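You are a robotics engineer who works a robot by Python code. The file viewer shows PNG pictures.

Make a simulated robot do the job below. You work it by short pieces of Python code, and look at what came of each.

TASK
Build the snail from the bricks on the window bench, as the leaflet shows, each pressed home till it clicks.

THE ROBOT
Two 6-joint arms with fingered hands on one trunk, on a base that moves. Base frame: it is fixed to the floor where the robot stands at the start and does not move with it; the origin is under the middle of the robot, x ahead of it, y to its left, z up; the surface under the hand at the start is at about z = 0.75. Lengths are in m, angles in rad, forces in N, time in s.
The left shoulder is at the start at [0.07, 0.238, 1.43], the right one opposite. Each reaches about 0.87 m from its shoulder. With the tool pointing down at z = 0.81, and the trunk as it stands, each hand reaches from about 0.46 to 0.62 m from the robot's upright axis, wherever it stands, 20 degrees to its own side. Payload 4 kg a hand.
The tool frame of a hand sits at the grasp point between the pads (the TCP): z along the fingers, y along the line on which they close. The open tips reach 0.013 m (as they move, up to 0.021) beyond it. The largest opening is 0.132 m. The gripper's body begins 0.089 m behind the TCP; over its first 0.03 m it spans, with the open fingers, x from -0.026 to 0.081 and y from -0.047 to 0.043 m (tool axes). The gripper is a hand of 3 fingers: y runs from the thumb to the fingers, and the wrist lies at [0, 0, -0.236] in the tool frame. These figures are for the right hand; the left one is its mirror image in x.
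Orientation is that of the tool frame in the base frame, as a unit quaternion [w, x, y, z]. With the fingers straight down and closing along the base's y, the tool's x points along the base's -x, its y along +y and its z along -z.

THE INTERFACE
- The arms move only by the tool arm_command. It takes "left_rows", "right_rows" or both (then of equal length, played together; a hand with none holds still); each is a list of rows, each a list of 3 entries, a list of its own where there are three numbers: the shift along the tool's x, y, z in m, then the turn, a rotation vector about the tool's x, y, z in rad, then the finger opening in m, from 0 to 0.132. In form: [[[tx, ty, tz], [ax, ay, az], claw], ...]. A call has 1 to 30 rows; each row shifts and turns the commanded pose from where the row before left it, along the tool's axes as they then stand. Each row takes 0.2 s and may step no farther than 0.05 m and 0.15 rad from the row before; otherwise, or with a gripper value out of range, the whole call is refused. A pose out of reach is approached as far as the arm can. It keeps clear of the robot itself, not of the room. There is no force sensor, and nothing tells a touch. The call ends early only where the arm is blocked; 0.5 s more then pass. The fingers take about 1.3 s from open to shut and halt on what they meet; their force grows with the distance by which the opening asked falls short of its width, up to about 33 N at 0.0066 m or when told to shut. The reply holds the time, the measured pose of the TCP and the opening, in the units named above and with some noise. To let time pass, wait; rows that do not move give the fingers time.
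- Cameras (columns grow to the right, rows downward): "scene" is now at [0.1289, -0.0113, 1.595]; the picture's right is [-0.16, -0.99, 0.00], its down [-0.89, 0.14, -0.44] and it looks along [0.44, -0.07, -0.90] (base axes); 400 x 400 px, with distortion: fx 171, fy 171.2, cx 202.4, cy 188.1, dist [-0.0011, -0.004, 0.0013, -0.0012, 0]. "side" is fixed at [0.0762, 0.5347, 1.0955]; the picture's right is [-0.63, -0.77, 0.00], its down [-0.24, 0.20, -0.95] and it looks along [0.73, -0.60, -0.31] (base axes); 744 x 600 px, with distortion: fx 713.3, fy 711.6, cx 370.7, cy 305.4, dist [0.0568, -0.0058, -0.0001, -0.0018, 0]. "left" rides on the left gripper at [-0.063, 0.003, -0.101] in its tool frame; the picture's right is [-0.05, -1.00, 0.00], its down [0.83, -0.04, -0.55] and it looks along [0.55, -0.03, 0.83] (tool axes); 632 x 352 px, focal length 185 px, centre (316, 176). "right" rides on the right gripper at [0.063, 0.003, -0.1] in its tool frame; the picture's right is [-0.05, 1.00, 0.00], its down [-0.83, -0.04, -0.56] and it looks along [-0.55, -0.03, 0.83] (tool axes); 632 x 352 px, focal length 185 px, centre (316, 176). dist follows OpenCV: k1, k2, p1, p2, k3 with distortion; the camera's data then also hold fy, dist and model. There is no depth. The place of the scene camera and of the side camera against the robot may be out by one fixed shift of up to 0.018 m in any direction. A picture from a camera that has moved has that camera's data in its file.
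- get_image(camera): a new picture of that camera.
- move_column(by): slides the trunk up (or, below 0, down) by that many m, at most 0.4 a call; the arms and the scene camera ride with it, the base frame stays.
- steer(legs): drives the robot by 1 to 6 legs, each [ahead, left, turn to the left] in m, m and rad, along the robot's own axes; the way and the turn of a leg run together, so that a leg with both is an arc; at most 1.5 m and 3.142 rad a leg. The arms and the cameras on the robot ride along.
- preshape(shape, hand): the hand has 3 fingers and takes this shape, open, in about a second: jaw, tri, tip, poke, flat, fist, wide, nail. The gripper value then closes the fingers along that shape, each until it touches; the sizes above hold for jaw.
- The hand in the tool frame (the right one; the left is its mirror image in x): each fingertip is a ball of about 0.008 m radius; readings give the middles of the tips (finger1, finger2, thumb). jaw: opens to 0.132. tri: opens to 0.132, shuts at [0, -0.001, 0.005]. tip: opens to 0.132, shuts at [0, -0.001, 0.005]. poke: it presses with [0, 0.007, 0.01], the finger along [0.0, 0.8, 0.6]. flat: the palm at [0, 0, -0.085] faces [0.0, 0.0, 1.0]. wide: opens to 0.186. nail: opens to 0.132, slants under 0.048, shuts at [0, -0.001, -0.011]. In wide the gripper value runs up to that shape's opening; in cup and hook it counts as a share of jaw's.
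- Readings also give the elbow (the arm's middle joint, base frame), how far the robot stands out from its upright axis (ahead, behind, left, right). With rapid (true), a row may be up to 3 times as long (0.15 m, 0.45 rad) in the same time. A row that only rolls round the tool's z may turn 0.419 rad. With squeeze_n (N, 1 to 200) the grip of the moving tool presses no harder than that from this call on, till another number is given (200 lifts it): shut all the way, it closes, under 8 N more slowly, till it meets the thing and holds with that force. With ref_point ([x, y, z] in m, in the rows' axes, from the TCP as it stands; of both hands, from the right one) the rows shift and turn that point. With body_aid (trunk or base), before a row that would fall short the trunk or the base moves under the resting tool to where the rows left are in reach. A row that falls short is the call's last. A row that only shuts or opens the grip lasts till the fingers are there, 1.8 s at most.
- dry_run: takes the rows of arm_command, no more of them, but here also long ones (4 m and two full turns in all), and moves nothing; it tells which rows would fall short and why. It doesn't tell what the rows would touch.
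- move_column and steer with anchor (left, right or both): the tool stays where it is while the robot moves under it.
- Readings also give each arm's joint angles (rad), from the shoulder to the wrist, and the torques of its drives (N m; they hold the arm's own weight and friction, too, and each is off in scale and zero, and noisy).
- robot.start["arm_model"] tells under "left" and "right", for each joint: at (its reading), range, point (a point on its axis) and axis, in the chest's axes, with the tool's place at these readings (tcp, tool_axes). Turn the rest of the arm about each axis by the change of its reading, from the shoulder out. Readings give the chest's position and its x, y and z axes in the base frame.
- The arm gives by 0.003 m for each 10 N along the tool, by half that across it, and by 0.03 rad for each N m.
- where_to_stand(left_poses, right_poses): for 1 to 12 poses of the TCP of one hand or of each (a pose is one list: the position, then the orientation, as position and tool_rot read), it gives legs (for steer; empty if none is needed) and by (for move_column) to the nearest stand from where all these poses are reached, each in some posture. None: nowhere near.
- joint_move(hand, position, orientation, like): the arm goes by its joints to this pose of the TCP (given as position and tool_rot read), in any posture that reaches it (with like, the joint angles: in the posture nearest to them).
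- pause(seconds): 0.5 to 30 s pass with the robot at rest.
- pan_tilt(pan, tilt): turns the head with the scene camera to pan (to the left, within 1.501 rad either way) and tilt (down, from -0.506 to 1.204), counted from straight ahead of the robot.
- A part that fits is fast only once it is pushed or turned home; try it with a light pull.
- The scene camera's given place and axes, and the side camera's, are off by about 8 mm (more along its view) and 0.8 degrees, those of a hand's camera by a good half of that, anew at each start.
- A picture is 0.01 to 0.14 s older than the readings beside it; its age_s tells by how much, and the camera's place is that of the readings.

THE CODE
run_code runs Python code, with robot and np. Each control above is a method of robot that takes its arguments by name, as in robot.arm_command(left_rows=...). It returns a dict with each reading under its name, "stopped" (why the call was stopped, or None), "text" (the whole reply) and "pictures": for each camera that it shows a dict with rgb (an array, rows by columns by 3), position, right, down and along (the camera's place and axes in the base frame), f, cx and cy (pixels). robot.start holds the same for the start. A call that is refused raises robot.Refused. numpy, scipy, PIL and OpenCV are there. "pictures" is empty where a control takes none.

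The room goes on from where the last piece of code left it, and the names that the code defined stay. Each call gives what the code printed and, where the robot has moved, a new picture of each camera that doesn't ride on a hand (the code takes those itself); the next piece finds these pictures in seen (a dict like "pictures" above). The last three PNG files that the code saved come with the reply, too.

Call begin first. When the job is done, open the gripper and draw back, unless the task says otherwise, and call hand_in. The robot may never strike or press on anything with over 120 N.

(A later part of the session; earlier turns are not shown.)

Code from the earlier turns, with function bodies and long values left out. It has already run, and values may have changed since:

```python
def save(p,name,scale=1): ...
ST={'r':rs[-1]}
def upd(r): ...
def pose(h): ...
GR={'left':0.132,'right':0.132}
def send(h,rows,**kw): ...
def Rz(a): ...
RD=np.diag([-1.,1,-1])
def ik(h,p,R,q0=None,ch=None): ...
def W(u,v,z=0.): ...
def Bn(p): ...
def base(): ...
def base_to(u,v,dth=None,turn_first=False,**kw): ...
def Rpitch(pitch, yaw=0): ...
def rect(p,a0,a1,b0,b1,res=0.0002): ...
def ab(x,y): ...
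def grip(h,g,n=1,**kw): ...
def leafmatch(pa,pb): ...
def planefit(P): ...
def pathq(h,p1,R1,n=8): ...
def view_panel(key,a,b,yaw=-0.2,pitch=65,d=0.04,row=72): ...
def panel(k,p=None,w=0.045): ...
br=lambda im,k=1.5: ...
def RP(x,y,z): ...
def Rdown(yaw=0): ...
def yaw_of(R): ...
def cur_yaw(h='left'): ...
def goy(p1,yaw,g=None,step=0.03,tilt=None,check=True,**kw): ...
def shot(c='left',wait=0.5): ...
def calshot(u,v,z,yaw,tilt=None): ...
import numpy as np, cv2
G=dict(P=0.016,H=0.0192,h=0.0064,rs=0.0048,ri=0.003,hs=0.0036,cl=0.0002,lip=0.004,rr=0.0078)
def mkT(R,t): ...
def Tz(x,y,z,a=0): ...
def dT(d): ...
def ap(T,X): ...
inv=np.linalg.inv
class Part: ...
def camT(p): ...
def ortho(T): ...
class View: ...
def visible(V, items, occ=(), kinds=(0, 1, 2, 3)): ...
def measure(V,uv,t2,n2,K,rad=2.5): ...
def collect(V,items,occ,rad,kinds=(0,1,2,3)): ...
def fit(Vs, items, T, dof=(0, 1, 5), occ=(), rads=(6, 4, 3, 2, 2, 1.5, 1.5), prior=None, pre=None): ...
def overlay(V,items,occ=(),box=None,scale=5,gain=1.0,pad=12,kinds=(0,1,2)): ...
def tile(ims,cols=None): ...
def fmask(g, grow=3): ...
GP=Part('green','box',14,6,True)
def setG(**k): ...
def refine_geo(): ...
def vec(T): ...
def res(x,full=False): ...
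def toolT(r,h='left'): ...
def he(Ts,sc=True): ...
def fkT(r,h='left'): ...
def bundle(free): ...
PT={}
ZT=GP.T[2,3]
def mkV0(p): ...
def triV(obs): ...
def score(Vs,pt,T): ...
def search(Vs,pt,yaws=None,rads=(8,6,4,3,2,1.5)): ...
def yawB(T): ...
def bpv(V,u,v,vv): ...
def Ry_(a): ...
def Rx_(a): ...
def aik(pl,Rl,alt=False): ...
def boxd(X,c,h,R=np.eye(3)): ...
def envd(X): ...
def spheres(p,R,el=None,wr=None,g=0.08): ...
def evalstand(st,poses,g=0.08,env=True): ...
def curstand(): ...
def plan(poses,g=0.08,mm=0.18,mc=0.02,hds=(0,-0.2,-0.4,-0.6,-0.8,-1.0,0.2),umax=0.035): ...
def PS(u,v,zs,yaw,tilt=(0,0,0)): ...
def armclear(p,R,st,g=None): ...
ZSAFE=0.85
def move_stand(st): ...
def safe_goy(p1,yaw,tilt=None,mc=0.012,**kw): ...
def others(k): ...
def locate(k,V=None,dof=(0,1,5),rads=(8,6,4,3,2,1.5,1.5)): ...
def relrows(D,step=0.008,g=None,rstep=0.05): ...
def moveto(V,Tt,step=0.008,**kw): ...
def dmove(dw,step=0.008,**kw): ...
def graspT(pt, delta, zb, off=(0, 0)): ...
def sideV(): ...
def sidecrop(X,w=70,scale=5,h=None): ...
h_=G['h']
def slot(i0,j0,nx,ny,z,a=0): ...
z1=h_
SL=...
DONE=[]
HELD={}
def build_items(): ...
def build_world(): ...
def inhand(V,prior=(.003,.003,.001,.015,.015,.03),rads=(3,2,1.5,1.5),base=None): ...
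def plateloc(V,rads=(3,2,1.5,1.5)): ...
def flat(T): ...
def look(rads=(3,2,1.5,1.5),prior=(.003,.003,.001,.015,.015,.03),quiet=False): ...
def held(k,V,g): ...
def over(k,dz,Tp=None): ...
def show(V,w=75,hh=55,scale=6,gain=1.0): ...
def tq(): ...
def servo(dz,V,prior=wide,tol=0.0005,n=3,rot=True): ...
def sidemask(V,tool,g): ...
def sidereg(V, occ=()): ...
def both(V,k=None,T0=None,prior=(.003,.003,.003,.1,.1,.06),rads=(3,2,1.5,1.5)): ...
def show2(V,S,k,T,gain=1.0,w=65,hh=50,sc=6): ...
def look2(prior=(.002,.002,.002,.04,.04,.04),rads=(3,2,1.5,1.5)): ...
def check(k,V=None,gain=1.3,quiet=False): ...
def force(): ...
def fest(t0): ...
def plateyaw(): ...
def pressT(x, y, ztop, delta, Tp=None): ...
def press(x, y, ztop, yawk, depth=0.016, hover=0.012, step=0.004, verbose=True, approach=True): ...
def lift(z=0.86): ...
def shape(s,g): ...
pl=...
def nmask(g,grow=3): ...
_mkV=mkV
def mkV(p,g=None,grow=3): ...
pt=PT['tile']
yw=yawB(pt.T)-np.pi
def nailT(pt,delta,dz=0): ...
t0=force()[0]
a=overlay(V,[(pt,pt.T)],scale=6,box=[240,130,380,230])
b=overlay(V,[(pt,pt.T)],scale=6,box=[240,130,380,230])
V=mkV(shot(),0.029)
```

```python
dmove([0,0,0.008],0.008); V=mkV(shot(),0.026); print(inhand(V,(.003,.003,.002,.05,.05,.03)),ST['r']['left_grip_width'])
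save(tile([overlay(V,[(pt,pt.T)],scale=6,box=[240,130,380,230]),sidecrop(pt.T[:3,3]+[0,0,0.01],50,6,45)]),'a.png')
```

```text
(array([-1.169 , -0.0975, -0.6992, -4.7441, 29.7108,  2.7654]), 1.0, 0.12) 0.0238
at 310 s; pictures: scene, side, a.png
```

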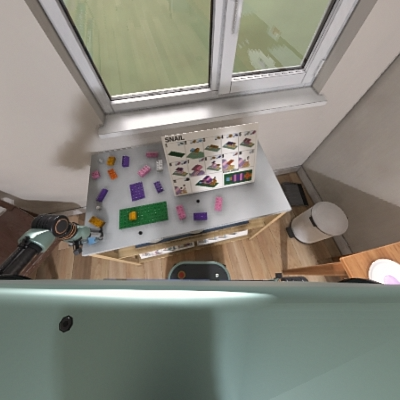

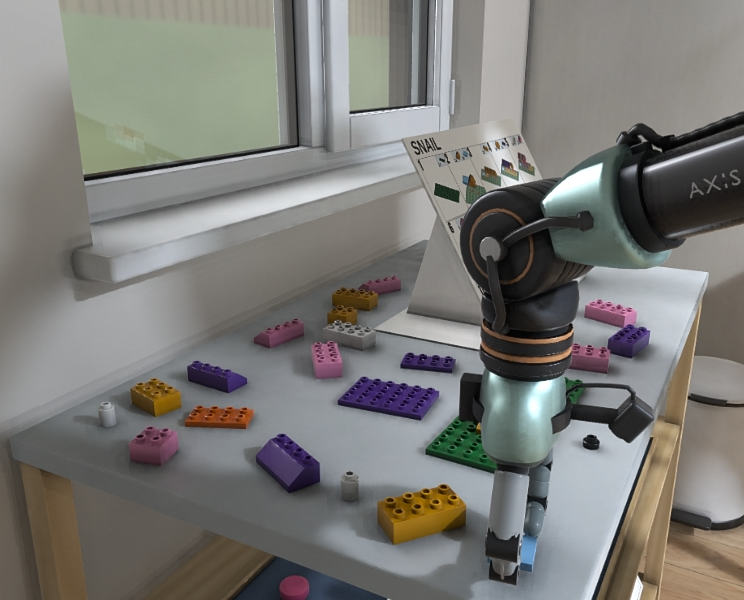

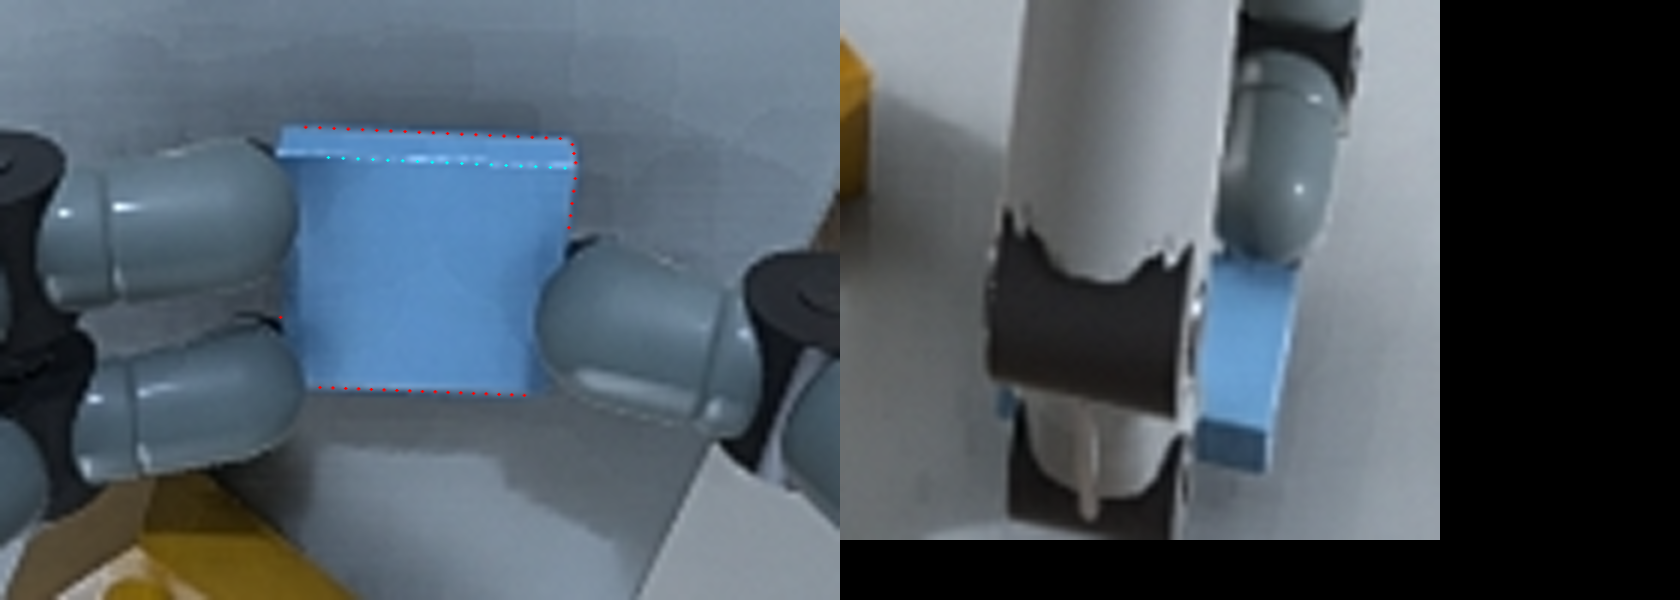

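```python
_sph=spheres
def spheres(p,R,el=None,wr=None,g=0.08):
    X,r=_sph(p,R,el,wr,g)
    if ST['r']['left_shape']=='nail' and g<0.055:
        n=9
        for sg,xs_ in((1,(-0.012,0.012)),(-1,(0,))):
            for x in xs_:
                L=np.array([(x,sg*(g/2+0.008),-0.011),(x,sg*(g/2+0.028),-0.017),(x,sg*(g*0.4+0.044),-0.038),(x,sg*(g*0.2+0.04),-0.07)]); X[n:n+4]=p+L@R.T; n+=4
    return X,r
def relabel(a):
    for key in('T0','T'): HELD[key]=HELD[key]@Tz(0,0,0,a)
HELD['T0']=HELD['T'].copy(); HELD['g']=0.025; relabel(np.pi)
dmove([0,0,0.04],0.008)
Tt=over('tile',0.04); print(yaw_of(Tt[:3,:3])); safe_goy(Tt[:3,3],yaw_of(Tt[:3,:3]),step=0.02)
V=look2(rads=(5,3,2,1.5)); moveto(V,over('tile',0.012,V.Tp)); V=look2()
save(show2(V,V.S,'tile',pt.T,1.3),'a.png')
```

```text
-1.561298463392109
 both [-1.1  0.5 40.3 10.1 -2.1 -4. ] 0.94 [ 0.1  0.2  0.1 14.8 10.  11.3] 0.87
    plate [ 0.1 -0.8  0.3  0.5] 0.96 inhand [-0.9 -0.3 -1.7  4.5 25.6 -1.1] tq [6.38 4.07 5.79] 0.0238
 both [ 0.8 -0.5 11.8  8.7 -2.1  0.4] 0.89 [ 0.2  0.2  0.1 15.3 11.3 10.8] 0.82
    plate [ 0.7  0.3 -0.3  0.5] 0.93 inhand [-0.9 -0.3 -1.7 11.3 25.5 -4.7] tq [6.27 3.9  5.97] 0.0238
at 316 s; pictures: scene, side, a.png
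```

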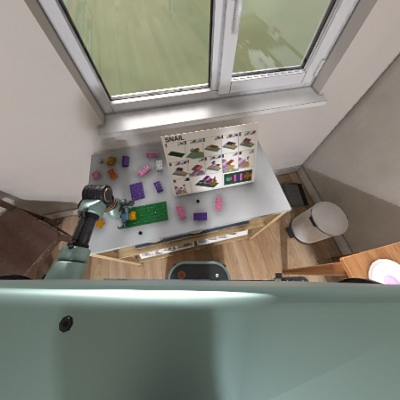

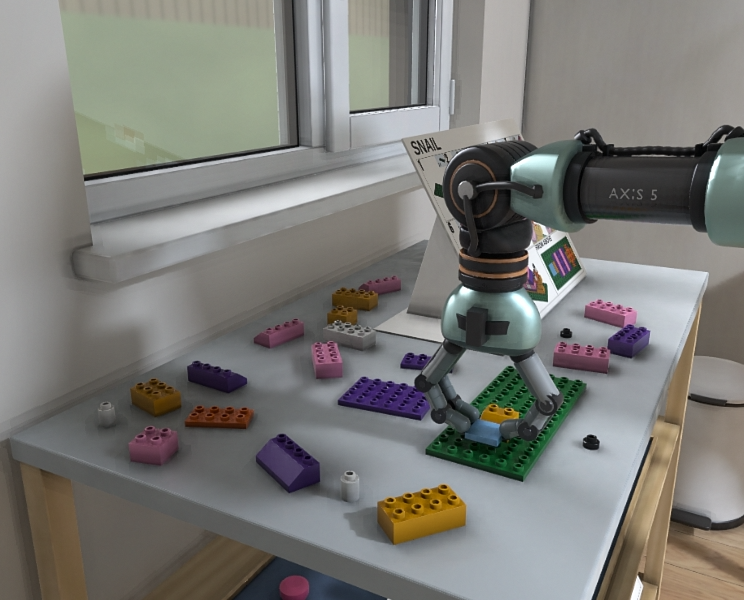

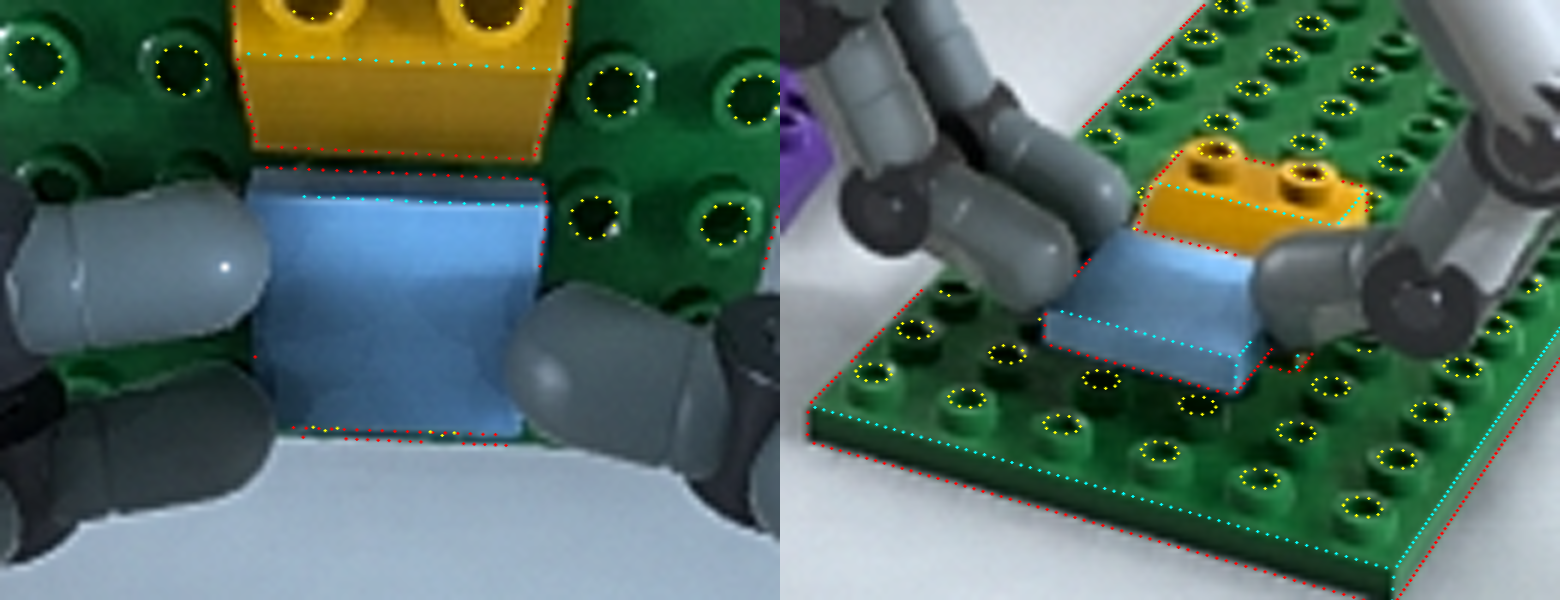

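```python
def corr(V,dz,gain=0.75,rg=0.6,aim=(0,0),step=0.005):
    k=HELD['k']; Ts=V.Tp@SL[k]; e=V.err.copy()
    tgt=np.r_[aim[0]+(e[0]-aim[0])*(1-gain),aim[1]+(e[1]-aim[1])*(1-gain),dz,e[3:]*(1-rg)]
    if PT[k].kind=='round': tgt[5]=e[5]
    return moveto(V,Ts@dT(tgt)@inv(HELD['T']),step=step)
def align(V,dz,tol=0.00045,n=4,aim=(0,0),lk=None):
    lk=lk or look2
    for i in range(n):
        corr(V,dz,aim=aim); V=lk()
        if np.hypot(*(V.err[:2]-aim))<tol and abs(V.err[2]-dz)<0.001 and (PT[HELD['k']].kind=='round' or abs(V.err[5])<0.012): break
    return V
V=align(V,0.008,aim=(-0.0003,0))
V=align(V,0.0052,aim=(-0.0002,0),tol=0.0005,n=3)
t0=force()[0]
for i in range(3):
    dmove([0,0,-0.002]); V=look2(); print('    F',round(fest(t0),1))
save(show2(V,V.S,'tile',pt.T,1.3),'a.png')
```

```text
both [ -1.   -0.2   8.5 -22.2   2.3  -3.3] 0.95 [ 0.2  0.2  0.1 15.2 10.4 11.1] 0.82
    plate [-0.2 -0.3  0.1 -1. ] 0.93 inhand [ -1.   -0.2  -1.4 -10.7  27.9  -8.4] tq [6.6  3.71 5.93] 0.024
 both [ -0.1  -0.7   7.9 -13.4  -0.2  -0.3] 0.96 [ 0.2  0.2  0.1 14.9 10.5 11.2] 0.81
    plate [-1.1 -0.1  0.6  0.5] 0.92 inhand [ -1.1  -0.3  -1.4 -18.4  29.   -5.3] tq [6.63 3.87 5.37] 0.024
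 both [-0.1  0.7  7.7 -9.6 -0.9 -3.1] 0.88 [ 0.2  0.2  0.1 15.5 10.5 12. ] 0.82
    plate [ 1.2 -0.  -0.9  0.8] 0.93 inhand [ -1.1  -0.3  -1.4 -22.3  29.3  -7.7] tq [6.58 3.94 5.73] 0.024
 both [ 0.7  0.5  8.3 -6.6  0.7 -5.4] 0.87 [ 0.2  0.2  0.1 15.8 10.9 12.2] 0.81
    plate [-0.4  0.1  0.3 -0.4] 0.92 inhand [ -0.9  -0.3  -1.4 -24.2  27.1 -10.2] tq [6.72 3.13 6.11] 0.0239
 both [-0.9 -0.4  4.7  9.6  2.3 -5.2] 0.97 [ 0.2  0.2  0.1 15.7 10.7 11.6] 0.81
    plate [-0.2  0.  -0.2 -0.4] 0.92 inhand [ -1.1  -0.3  -1.7  -8.2  28.1 -10.1] tq [6.9  2.91 5.78] 0.0234
 both [-0.8 -0.1  5.1 12.2  2.8  3.2] 0.96 [ 0.2  0.2  0.2 15.7 11.  12.1] 0.8
    plate [-0.2  0.9  0.5  1.5] 0.92 inhand [ -1.1  -0.3  -1.8  -5.7  28.5 -10.8] tq [6.47 4.05 5.86] 0.0234
 both [ 0.1 -0.1  5.6  9.   3.7  6.7] 0.98 [ 0.2  0.2  0.2 15.9 10.8 12.7] 0.82
    plate [ 0.4 -0.6  0.6 -1.9] 0.93 inhand [-1.1 -0.3 -1.7 -0.  28.4 -7.1] tq [6.96 3.4  5.78] 0.0234
 both [-0.1 -0.2  3.9  9.3  5.   5.5] 0.97 [ 0.2  0.2  0.2 16.3 11.1 13. ] 0.81
    plate [-0.1  0.2 -0.2  2.2] 0.9 inhand [-1.1 -0.2 -1.6  0.7 29.5 -6.9] tq [5.64 3.81 5.23] 0.0234
    F 2.7
 both [-0.  -0.1  3.3  7.9  2.1  2.5] 0.91 [ 0.2  0.2  0.2 16.  10.7 13. ] 0.8
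    plate [0.5 0.2 0.9 2.2] 0.91 inhand [-1.1 -0.3 -1.4 -0.5 25.6 -7.9] tq [5.25 3.02 4.29] 0.024
    F 5.2
 both [-0.1 -0.1  3.2  7.8  6.   2.8] 0.94 [ 0.2  0.2  0.2 16.5 10.8 13.4] 0.81
    plate [-0.8 -0.3 -0.2 -0.3] 0.91 inhand [-1.1 -0.4 -0.9 -1.5 28.4 -7.7] tq [4.77 2.74 3.71] 0.0243
    F 6.9
at 326 s; pictures: scene, side, a.png
```

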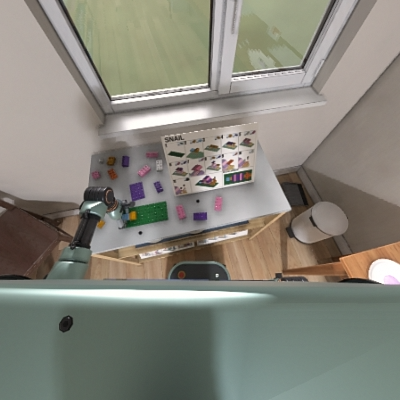

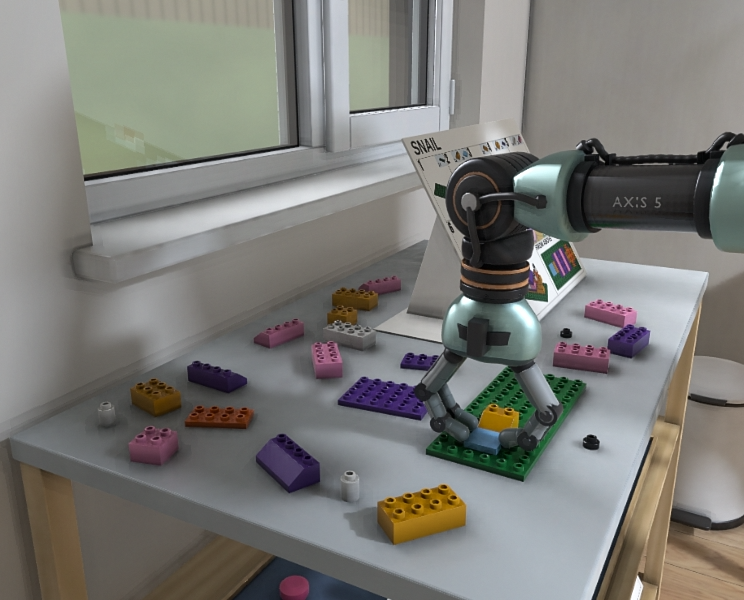

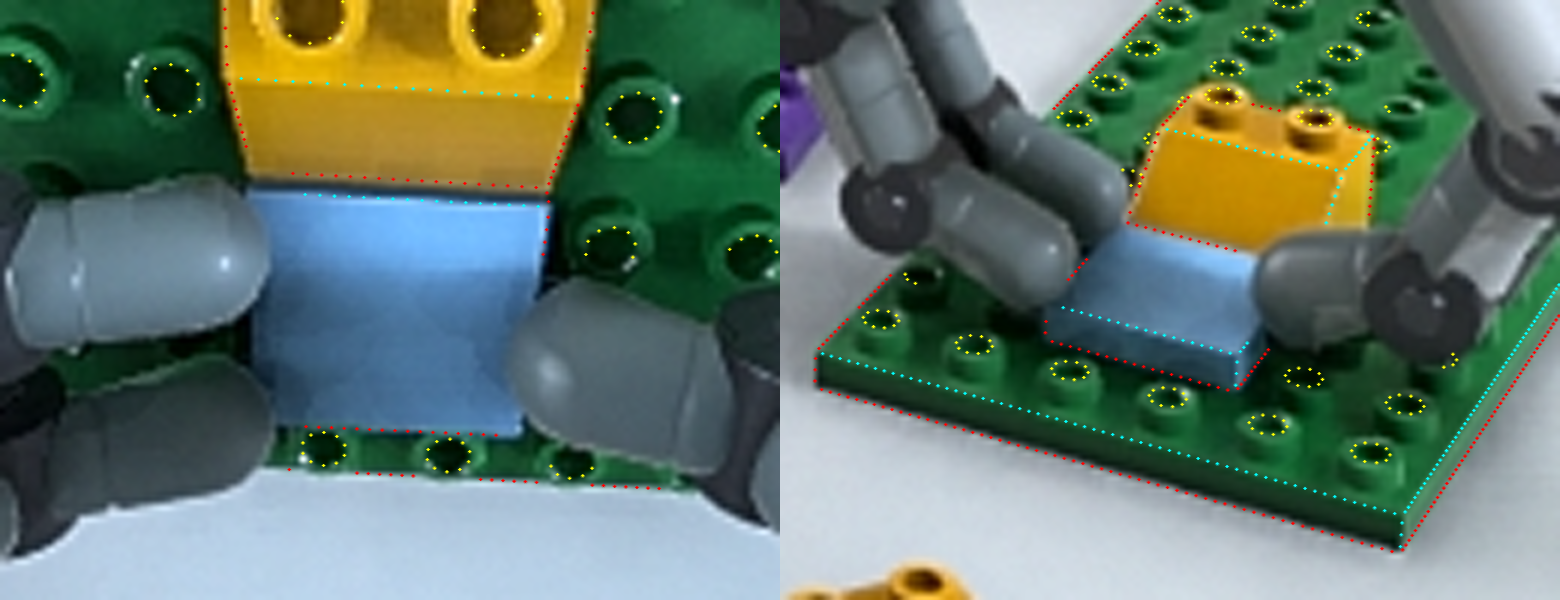

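```python
dmove([0,0,-0.003]); V=look2(); print('    F',round(fest(t0),1))
dmove([0,0,0.006],0.003); V=look2(); print('    F',round(fest(t0),1))
grip('left',0.036); dmove([0,0,0.03],0.006); HELD.clear()
V=check('tile'); save(V.img,'a.png')
```

```text
both [-0.1 -0.1  1.3 12.4  1.3 -2. ] 0.94 [ 0.2  0.2  0.2 16.7 10.7 13.2] 0.81
    plate [-0.4 -0.6  0.4 -0.9] 0.92 inhand [ -1.2  -0.6  -0.5   1.8  23.7 -11.6] tq [4.69 2.23 3.29] 0.0248
    F 8.0
 both [-0.2 -0.   1.3 11.9  1.7 -4.1] 0.93 [ 0.2  0.2  0.2 16.  11.1 12.7] 0.8
    plate [0.7 1.4 0.5 2.2] 0.9 inhand [ -1.3  -0.2  -1.7   3.6  25.8 -13.6] tq [7.31 3.48 6.33] 0.0237
    F -1.4
tile plate [ 0.4 -0.6  0.9 -0.5] 0.94
 both [-0.1  0.1  1.3 13.8 -2.9 -0.3] 0.96 [ 0.2  0.1  0.1 13.2  9.9  9.6] 0.85
at 332 s; pictures: scene, side, a.png
```

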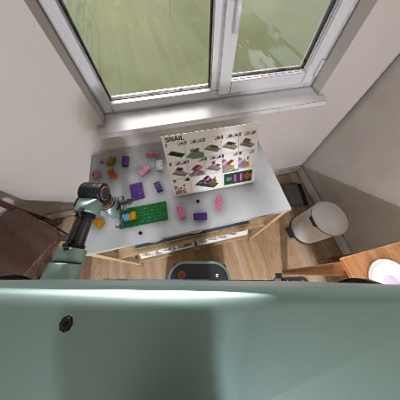

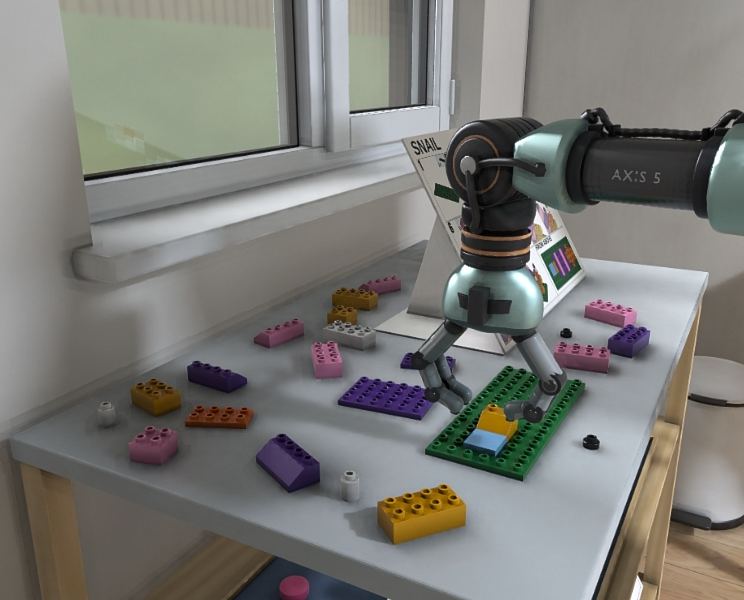

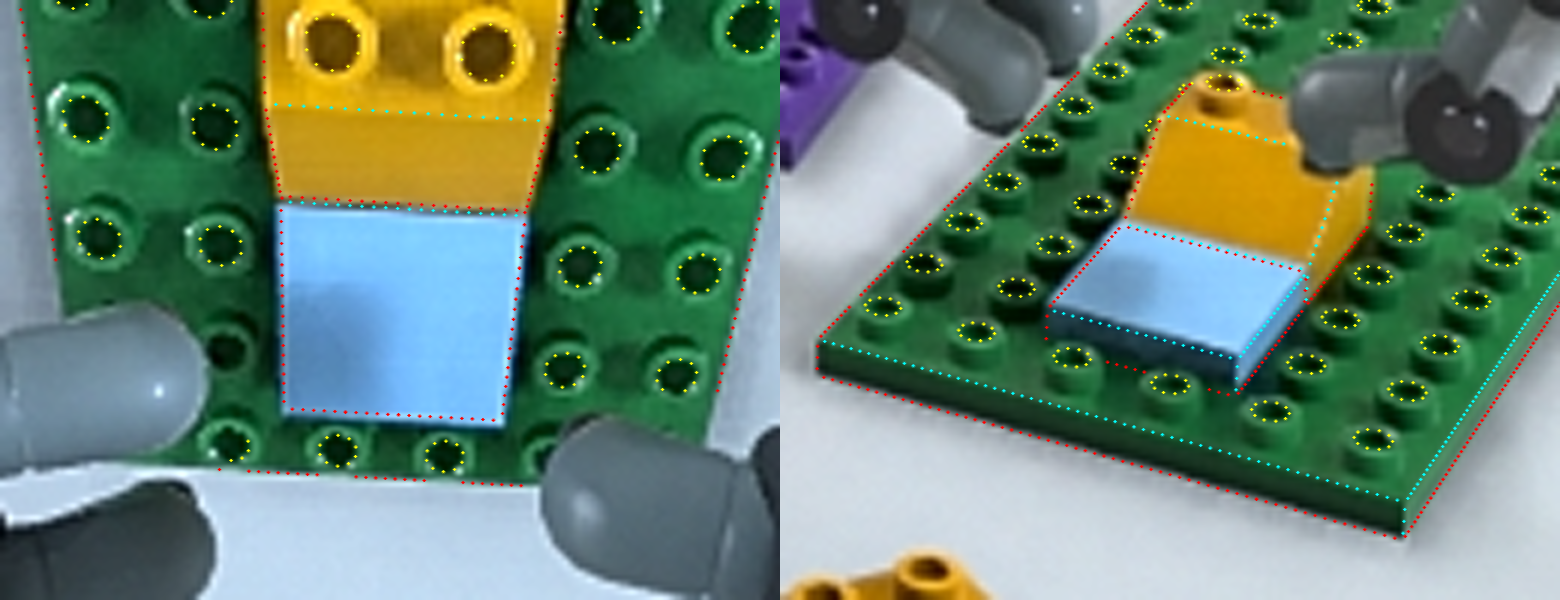

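```python
dmove([0,0,0.015]); shape('jaw',0.004); grip('left',0.004,squeeze_n=200)
DONE.append('tile'); xt=SL['tile'][0,3]
V=press(xt-0.002,0,z1+h_,-2,depth=0.018,hover=0.022,step=0.0045); a=V.side
dmove([0,0,0.01]); grip('left',0.06)
V=check('tile'); V=check('ys',V)
goy(ap(GP.T,np.array([[xt+0.01,0,0.058]]))[0],-np.pi/2)
V=check('ys');V=check('tile',V)
save(tile([a,V.img[:,780:]]),'a.png')
```

```text
d 4.5 tcp [0.8 0.2 0.5] F 7.8 tips y [  9.1   8.3 -11.1] z [4.8 4.9 3.7]
  d 9.0 tcp [ 1.2  0.3 -0.3] F 12.4 tips y [  8.2   9.3 -11.3] z [3.4 4.  3.2]
  d 13.5 tcp [ 1.8  1.7 -3.6] F 19.3 tips y [ 4.4  4.5 -3.9] z [2.1 2.7 0.7]
  d 18.0 tcp [ 1.9  1.7 -3.7] F 26.5 tips y [ 3.2  3.2 -3.9] z [1.7 1.9 0.7]
tile plate [0.5 0.4 0.3 0.3] 0.88
 both [ 0.   0.1  0.1 17.6  3.  -0.2] 0.98 [ 0.2  0.1  0.2 12.9 11.4  9.5] 0.87
ys plate [0.  0.  0.3 0.1] 0.89
 both [-0.6 -0.3  0.7  5.8 18.1 12.7] 0.82 [ 0.5  0.2  0.4 14.2 24.2 12.5] 0.88
ys plate [-0.5 -0.4  0.6 -4.1] 0.97
 both [-0.1  0.   0.3  2.7 -0.9 -1.4] 0.89 [ 0.2  0.2  0.2 12.4  9.3  8.6] 0.87
tile plate [0.  0.  0.8 0.2] 0.97
 both [-0.1  0.1  0.1 10.9  6.1 -0. ] 0.98 [ 0.2  0.1  0.1 13.3 10.3 10.4] 0.85
at 359 s; pictures: scene, side, a.png
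```

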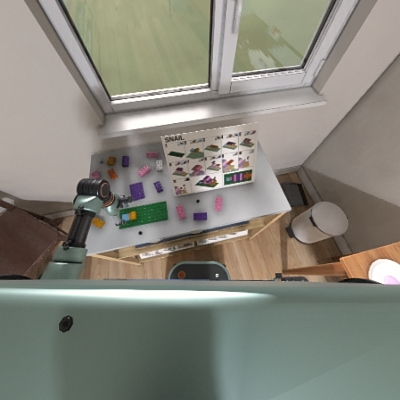

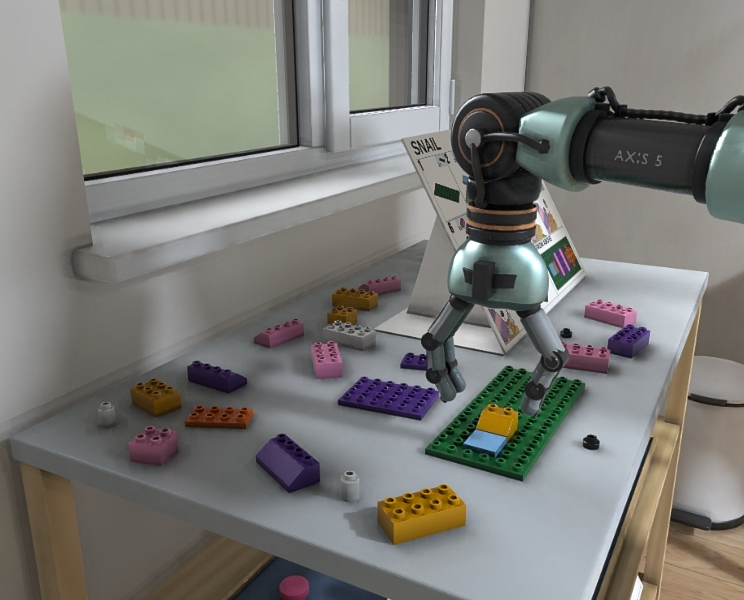

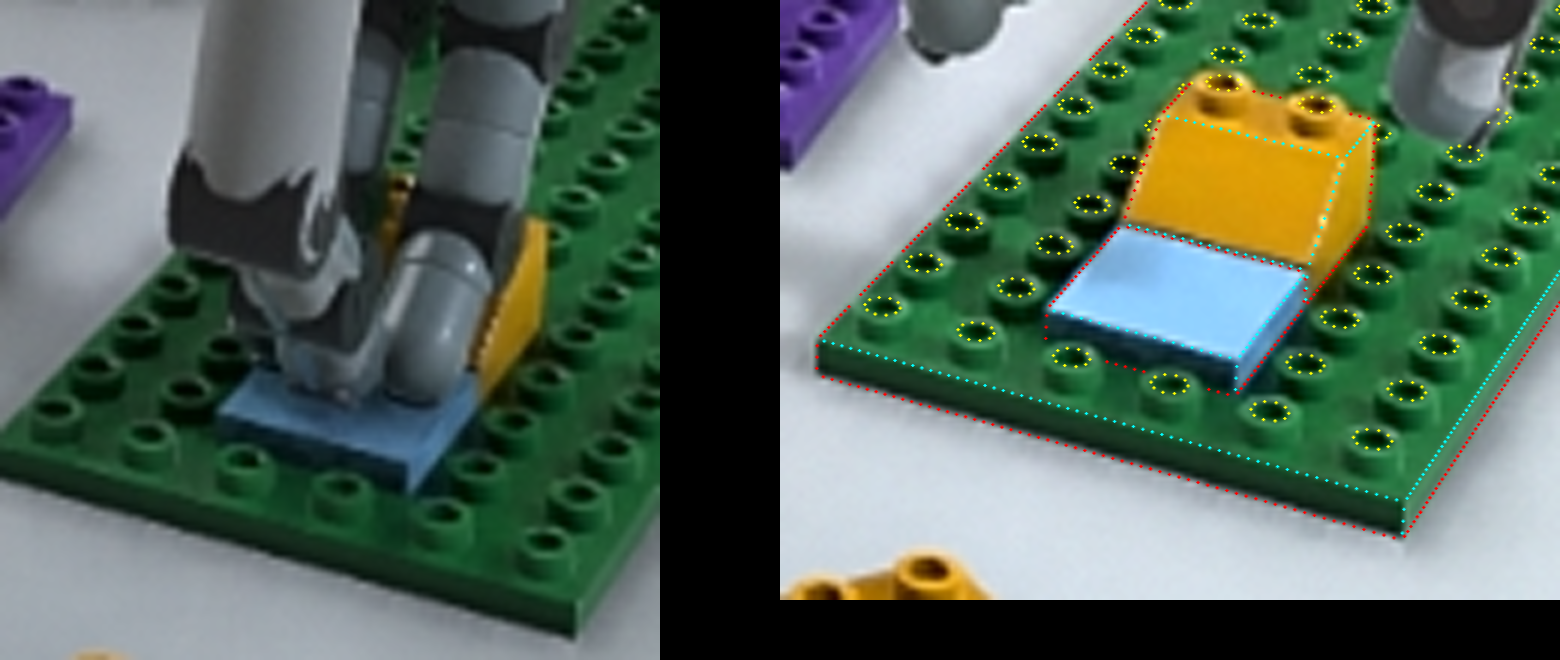

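```python
def partclear(Tt,g,skip=()):
    X,r=spheres(Tt[:3,3],Tt[:3,:3],g=g); out=(9,None)
    for n,p in PT.items():
        if n in skip or (HELD and n==HELD['k']): continue
        T=GP.T@SL[n] if n in DONE else p.T
        hh=p.h+(0 if p.kind=='tile' else G['hs'])
        d=(boxd(ap(inv(T),X),np.array([0,0,hh/2]),[p.a,p.b,hh/2])-r).min()
        if d<out[0]: out=(round(float(d),4),n)
    return out
def wrapyaw(y,ref): return y+2*np.pi*np.round((ref-y)/(2*np.pi))
def pick(k,delta,yawref,w,zb=0.014,off=(0,0),extra=0.016,sq=20,hover=0.05,doplan=True,morepl=[]):
    pt=PT[k]; HELD.clear(); yw=wrapyaw(yawB(pt.T)+delta,yawref); c=Bn(pt.T[:3,3])
    print('pick',k,'yaw',round(yw,2),'clear',partclear(graspT(pt,delta,zb,off),w+extra,[k]))
    lift(max(ZSAFE+0.01,0))
    if ST['r']['left_shape']!='jaw': shape('jaw',w+extra)
    else: grip('left',w+extra)
    if doplan:
        pl=plan(PS(c[0],c[1],[0.765,ZSAFE+0.01],yw)+morepl,g=w+extra); print(pl); move_stand(pl[0])
    safe_goy(np.r_[pt.T[:2,3],max(pose('left')[0][2],ZSAFE)],yw); safe_goy(pt.T[:3,3]+[0,0,hover+0.015],yw,step=0.02)
    V=locate(k); moveto(V,Tz(0,0,0.014)@graspT(pt,delta,zb,off))
    V=locate(k,rads=(3,2,1.5,1.5)); moveto(V,graspT(pt,delta,zb,off),step=0.005)
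    V=locate(k,rads=(3,2,1.5,1.5)); e=vec(inv(V.tool)@graspT(pt,delta,zb,off)); print('  grasp err',(e*1000).round(1))
    if np.abs(e[:3]).max()>0.0012:
        moveto(V,V.tool@dT(e*0.7)); V=locate(k,rads=(3,2,1.5,1.5)); print('  grasp err',(vec(inv(V.tool)@graspT(pt,delta,zb,off))*1000).round(1))
    gw=grip('left',0.0,squeeze_n=sq); send('left',[[[0,0,0],[0,0,0],0.0]]*2)
    V=mkV(shot(),w-0.002); V=locate(k,V,rads=(3,2,1.5,1.5)); held(k,V,w-0.002)
    dmove([0,0,0.01],0.005); V=mkV(shot(),HELD['g']); ih=inhand(V,(.003,.003,.001,.05,.05,.03)); print('  width',gw,ST['r']['left_grip_width'],'inhand',ih[0].round(1),ih[1])
    return V
def shownow(V,k,sc=5,w=70,hh=50):
    pt=PT[k]; u,v=V.pj(ap(pt.T,np.array([[0,0,pt.h/2]])))[0].astype(int)
    return tile([overlay(V,[(pt,pt.T)],box=[u-w,v-hh,u+w,v+hh],scale=sc),sidecrop(pt.T[:3,3]+[0,0,0.015],60,sc,hh)])
def carry(k,yawk,dz=0.045,doplan=True):
    lift(ZSAFE+0.01)
    Tt=over(k,dz); yw=wrapyaw(yaw_of(Tt[:3,:3]),yawk*np.pi/2)
    if abs(yw-yawk*np.pi/2)>0.6:
        assert PT[k].kind!='slope'; relabel(yw-yawk*np.pi/2 if PT[k].kind=='round' else np.round((yw-yawk*np.pi/2)/(np.pi/2))*np.pi/2); Tt=over(k,dz); yw=wrapyaw(yaw_of(Tt[:3,:3]),yawk*np.pi/2)
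    assert abs(yw-yawk*np.pi/2)<0.6,yw
    c=Bn(Tt[:3,3]); print('carry yaw',round(yw,3),'clear',partclear(over(k,0),HELD['g']+0.012))
    if doplan:
        pl=plan(PS(c[0],c[1],[c[2]-dz-0.02,max(c[2],ZSAFE+0.02)],yw),g=HELD['g']); print(pl); move_stand(pl[0])
    z=max(pose('left')[0][2],c[2]); safe_goy(np.r_[Tt[:2,3],z],yw); 
    if z>c[2]+0.002: safe_goy(Tt[:3,3],yw,step=0.02)
    return look2(rads=(6,4,3,2,1.5))
V=pick('y4a',np.pi,-2,0.032,sq=25); save(shownow(V,'y4a'),'a.png')
```

```text
pick y4a yaw -2.21 clear (0.0142, 'wra')
(array([ 0.0314, -0.3699, -0.197 ,  1.3628]), np.float64(0.5813345752950636), np.float64(0.3191739499806478))
stand [ 0.0314 -0.3699 -0.197   1.3628] tcp [ 0.4694 -0.1193  0.8577]
y4a moved [ 0.5 -0.5  0.   0.   0.  -0.1] 340 0.96 0.1
y4a moved [-0.   0.5  0.   0.   0.   0.7] 336 0.97 0.15
y4a moved [0.6 1.  0.  0.  0.  1.2] 332 0.96 0.21
  grasp err [ 0.3 -0.3  0.5  3.4 -3.8  2.7]
y4a moved [ 0.2 -0.7  0.   0.   0.  -1.2] 292 0.88 0.28
  width 0.027 0.0274 inhand [-0.5  0.5  1.1 25.9  1.3  2.5] 0.94
at 371 s; pictures: scene, side, a.png
```

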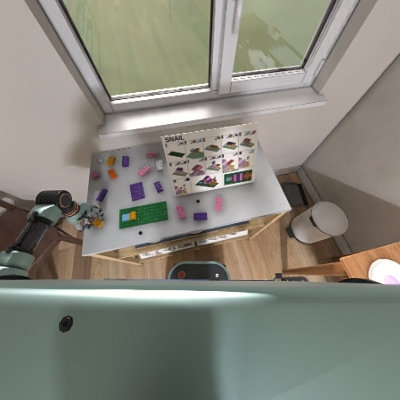

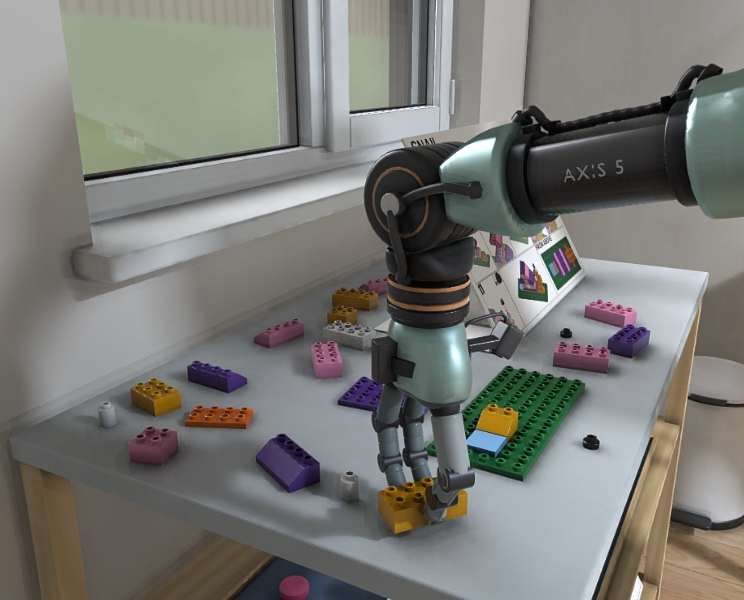

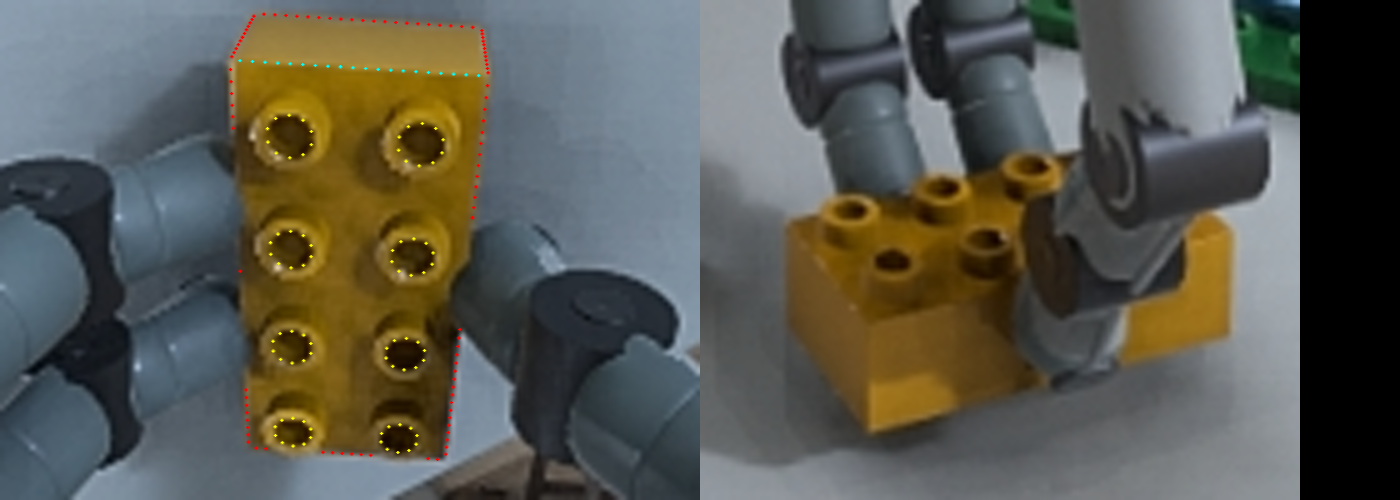

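```python
pt=PT['y4a']
V=carry('y4a',-1)
V=align(V,0.027,aim=(0.0015,0),tol=0.001,n=2)
V=align(V,0.012,aim=(0.0012,0),tol=0.001,n=1)
V=align(V,0.006,aim=(0.0003,0),tol=0.0006,n=4)
def pushin(V,maxd=0.02,step=0.002,fmax=25,zdone=0.0007,lk=None):
    lk=lk or look2; t0=force()[0]; d=0; F=0
    while d<maxd:
        s=step if F<5 else step*1.5
        r=dmove([0,0,-s],0.002); d+=s; V=lk(); F=fest(t0); print('    d',round(d*1000),'F',round(F,1))
        if V.err[2]<zdone or F>fmax or r['stopped']: break
        if F>5.5 and V.err[2]>0.0039: print('    not entering'); break
    V.F=F; V.d=d; V.t0=t0; return V
V=pushin(V,0.012)
save(show2(V,V.S,'y4a',pt.T,1.3,w=70,hh=65,sc=5),'a.png')
```

```text
carry yaw -1.555 clear (0.0161, 'ys')
(array([ 0.0313, -0.3698, -0.197 ,  1.362 ]), np.float64(0.14104850207775654), np.float64(0.1276336360060329))
stand [ 0.0313 -0.3698 -0.197   1.362 ] tcp [0.4715 0.021  0.8611]
 both [ -2.3  -0.3  45.  -17.8 -11.6  -0.2] 0.9 [0.1 0.2 0.1 8.4 4.9 3. ] 0.88
    plate [ 0.9 -0.3  0.7  3. ] 0.93 inhand [  0.7  -0.7   1.2 -17.3  -3.4   1.5] tq [7.4  0.28 6.41] 0.0268
 both [ 0.9  0.3 27.  -6.5 -4.9  0.9] 0.92 [0.1 0.2 0.1 8.5 5.  3. ] 0.87
    plate [-0.5 -0.4  0.1 -1.3] 0.92 inhand [  0.7  -0.6   1.2 -13.9  -4.1   2.3] tq [6.84 0.77 6.15] 0.0268
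 both [ 2.1  0.7 11.7 -8.6 -7.5  1. ] 0.91 [0.2 0.2 0.1 9.6 5.3 3.3] 0.86
    plate [0.1 0.3 0.2 0.5] 0.9 inhand [  0.8  -0.7   1.2 -15.1  -6.6   2.3] tq [7.1  0.23 6.39] 0.0268
 both [  1.4  -0.5   4.3 -12.6  -2.9   4. ] 0.91 [0.2 0.2 0.1 9.4 5.4 3.3] 0.87
    plate [-0.5 -0.4  0.4 -1.1] 0.9 inhand [  0.8  -1.1  -0.6 -28.1  -8.4   5.1] tq [6.47 0.75 6.18] 0.0267
 both [-0.1 -0.6  5.7 -5.4  9.1  4.3] 0.92 [0.1 0.2 0.1 9.3 5.2 3.3] 0.87
    plate [ 0.  -0.   0.   3.1] 0.91 inhand [  0.7  -1.1  -0.6 -30.4  -3.6   5.3] tq [ 7.13 -0.09  6.13] 0.0267
 both [-0.2 -0.2  6.1 -4.8 -0.6 -5.1] 0.93 [0.1 0.2 0.1 9.6 5.1 3.5] 0.86
    plate [ 0.2  0.7 -0.2 -2.1] 0.92 inhand [  0.7  -1.1  -0.6 -28.2  -4.8   4.8] tq [7.27 0.56 6.12] 0.0267
 both [ 0.2 -0.   3.9 -4.5 -1.6 -0.7] 0.89 [0.2 0.2 0.1 9.8 5.3 3.6] 0.86
    plate [ 0.1  0.2  0.4 -1.5] 0.9 inhand [  0.7  -1.1  -0.6 -27.3  -5.8   7.3] tq [7.32 0.16 6.21] 0.0267
    d 2 F -0.2
 both [ 0.2 -0.1  3.7 -1.2 -3.8 -0.3] 0.9 [0.2 0.2 0.1 9.8 5.3 3.6] 0.86
    plate [-0.  -0.1  0.2  0.8] 0.91 inhand [  0.8  -1.   -0.4 -26.5  -7.8   7.6] tq [ 6.07 -0.29  5.52] 0.0267
    d 4 F 2.9
 both [ 0.2 -0.   3.6 -1.1 -6.  -0.5] 0.9 [0.2 0.2 0.1 9.6 5.3 3.5] 0.86
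    plate [-0.3 -0.2  0.6  0.2] 0.91 inhand [  0.8  -1.1  -0.2 -28.4  -8.8   7.9] tq [5.15 0.31 4.03] 0.0267
    d 6 F 6.5
 both [ 0.2  0.   3.4 -2.6 -2.1 -1.3] 0.92 [0.1 0.2 0.1 9.6 5.1 3.5] 0.86
    plate [-0.  -0.1 -0.2 -0.4] 0.9 inhand [  0.7  -1.2   0.2 -29.7  -6.8   6.8] tq [ 4.64 -0.67  2.95] 0.0269
    d 9 F 9.0
 both [ 0.2 -0.   3.2 -0.7 -3.1 -0.4] 0.92 [0.1 0.2 0.1 9.6 5.1 3.4] 0.85
    plate [-0.8  0.2  0.8  0.2] 0.9 inhand [  0.7  -1.1   1.  -30.2  -6.8   7.8] tq [ 3.06 -0.43  1.54] 0.0286
    d 12 F 13.6
at 388 s; pictures: scene, side, a.png
```

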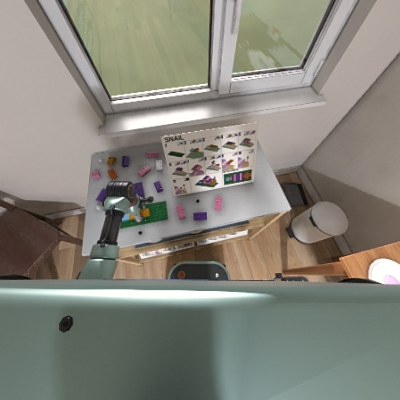

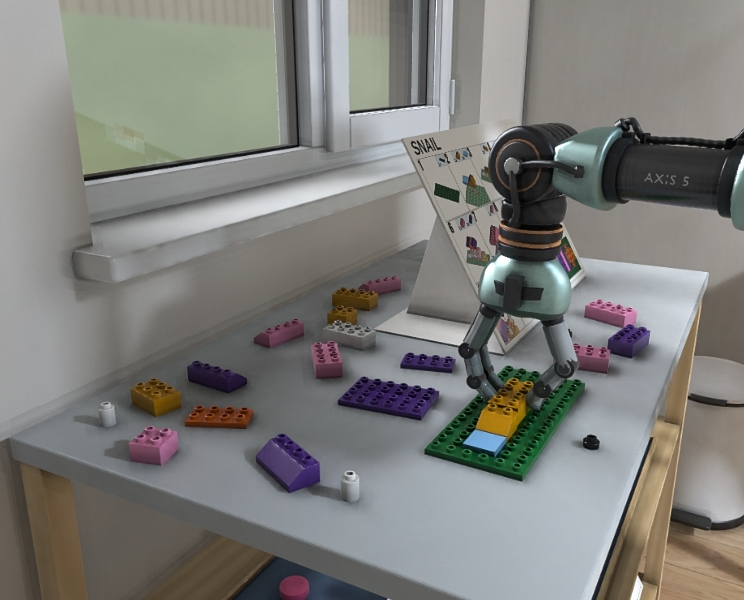

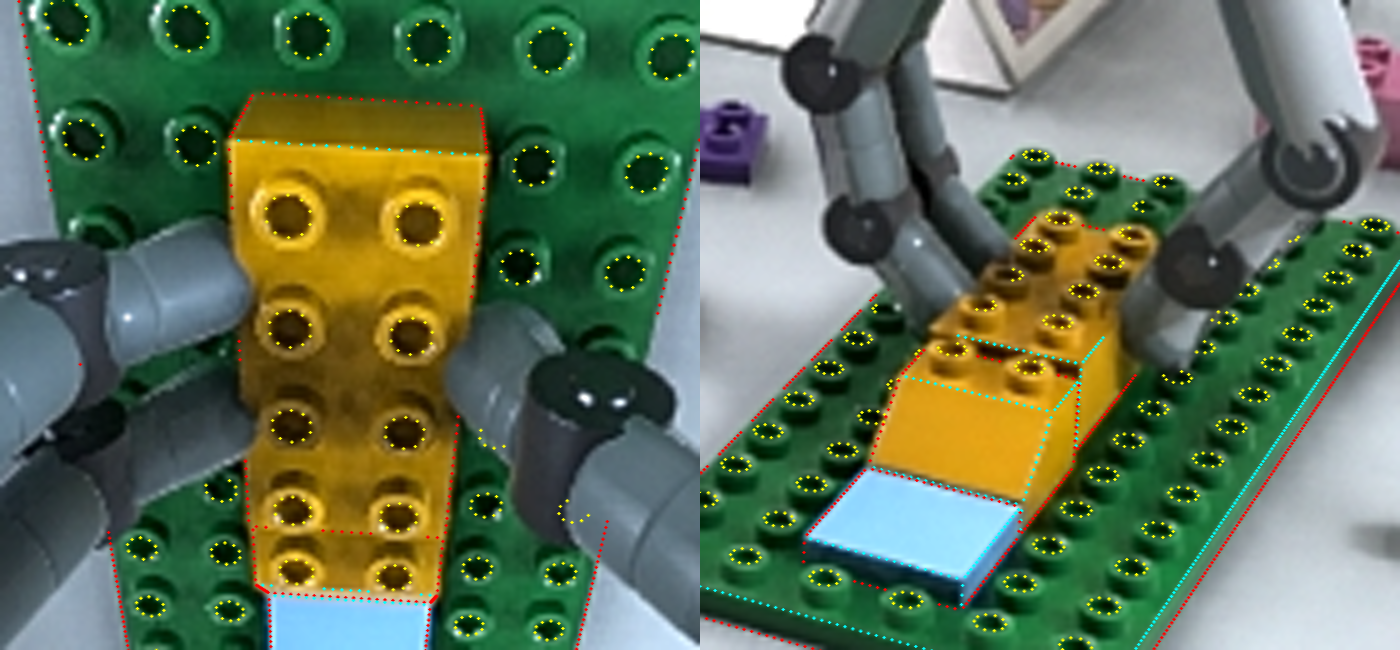

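```python
t0=V.t0; d=V.d
for i in range(3):
    dmove([0,0,-0.003],0.002); d+=0.003; V=look2(); F=fest(t0); print('    F',round(F,1))
    if V.err[2]<0.001: break
def release(V,F,gopen,up=0.03):
    dmove([0,0,max(0,F-1.5)/1600],0.003); grip('left',gopen); dmove([0,0,up],0.006); HELD.clear()
release(V,F,0.044)
V=check('y4a'); save(V.img,'a.png')
```

```text
both [ 0.1  0.   2.1  3.4 26.9  0.3] 0.9 [0.1 0.2 0.1 9.8 5.2 3.5] 0.86
    plate [ 1.1 -0.2 -0.   0.1] 0.89 inhand [  0.2  -1.2   1.4 -27.9  21.1   8.2] tq [ 2.19 -1.34  0.81] 0.0295
    F 16.1
 both [ 0.2  0.1  0.4  5.6 -1.4 -0.4] 0.89 [0.1 0.2 0.1 9.5 5.4 3.5] 0.86
    plate [-0.7 -0.9 -0.3 -0.5] 0.9 inhand [  0.6  -1.    1.6 -25.7  -6.4   7.8] tq [ 1.65 -1.5   0.47] 0.0298
    F 17.5
y4a plate [ 0.5  1.7  0.6 -0.5] 0.93
 both [ 0.2  0.1  0.4  8.  -2.8 -3.1] 0.91 [0.1 0.2 0.1 8.9 5.7 3.6] 0.87
at 394 s; pictures: scene, side, a.png
```

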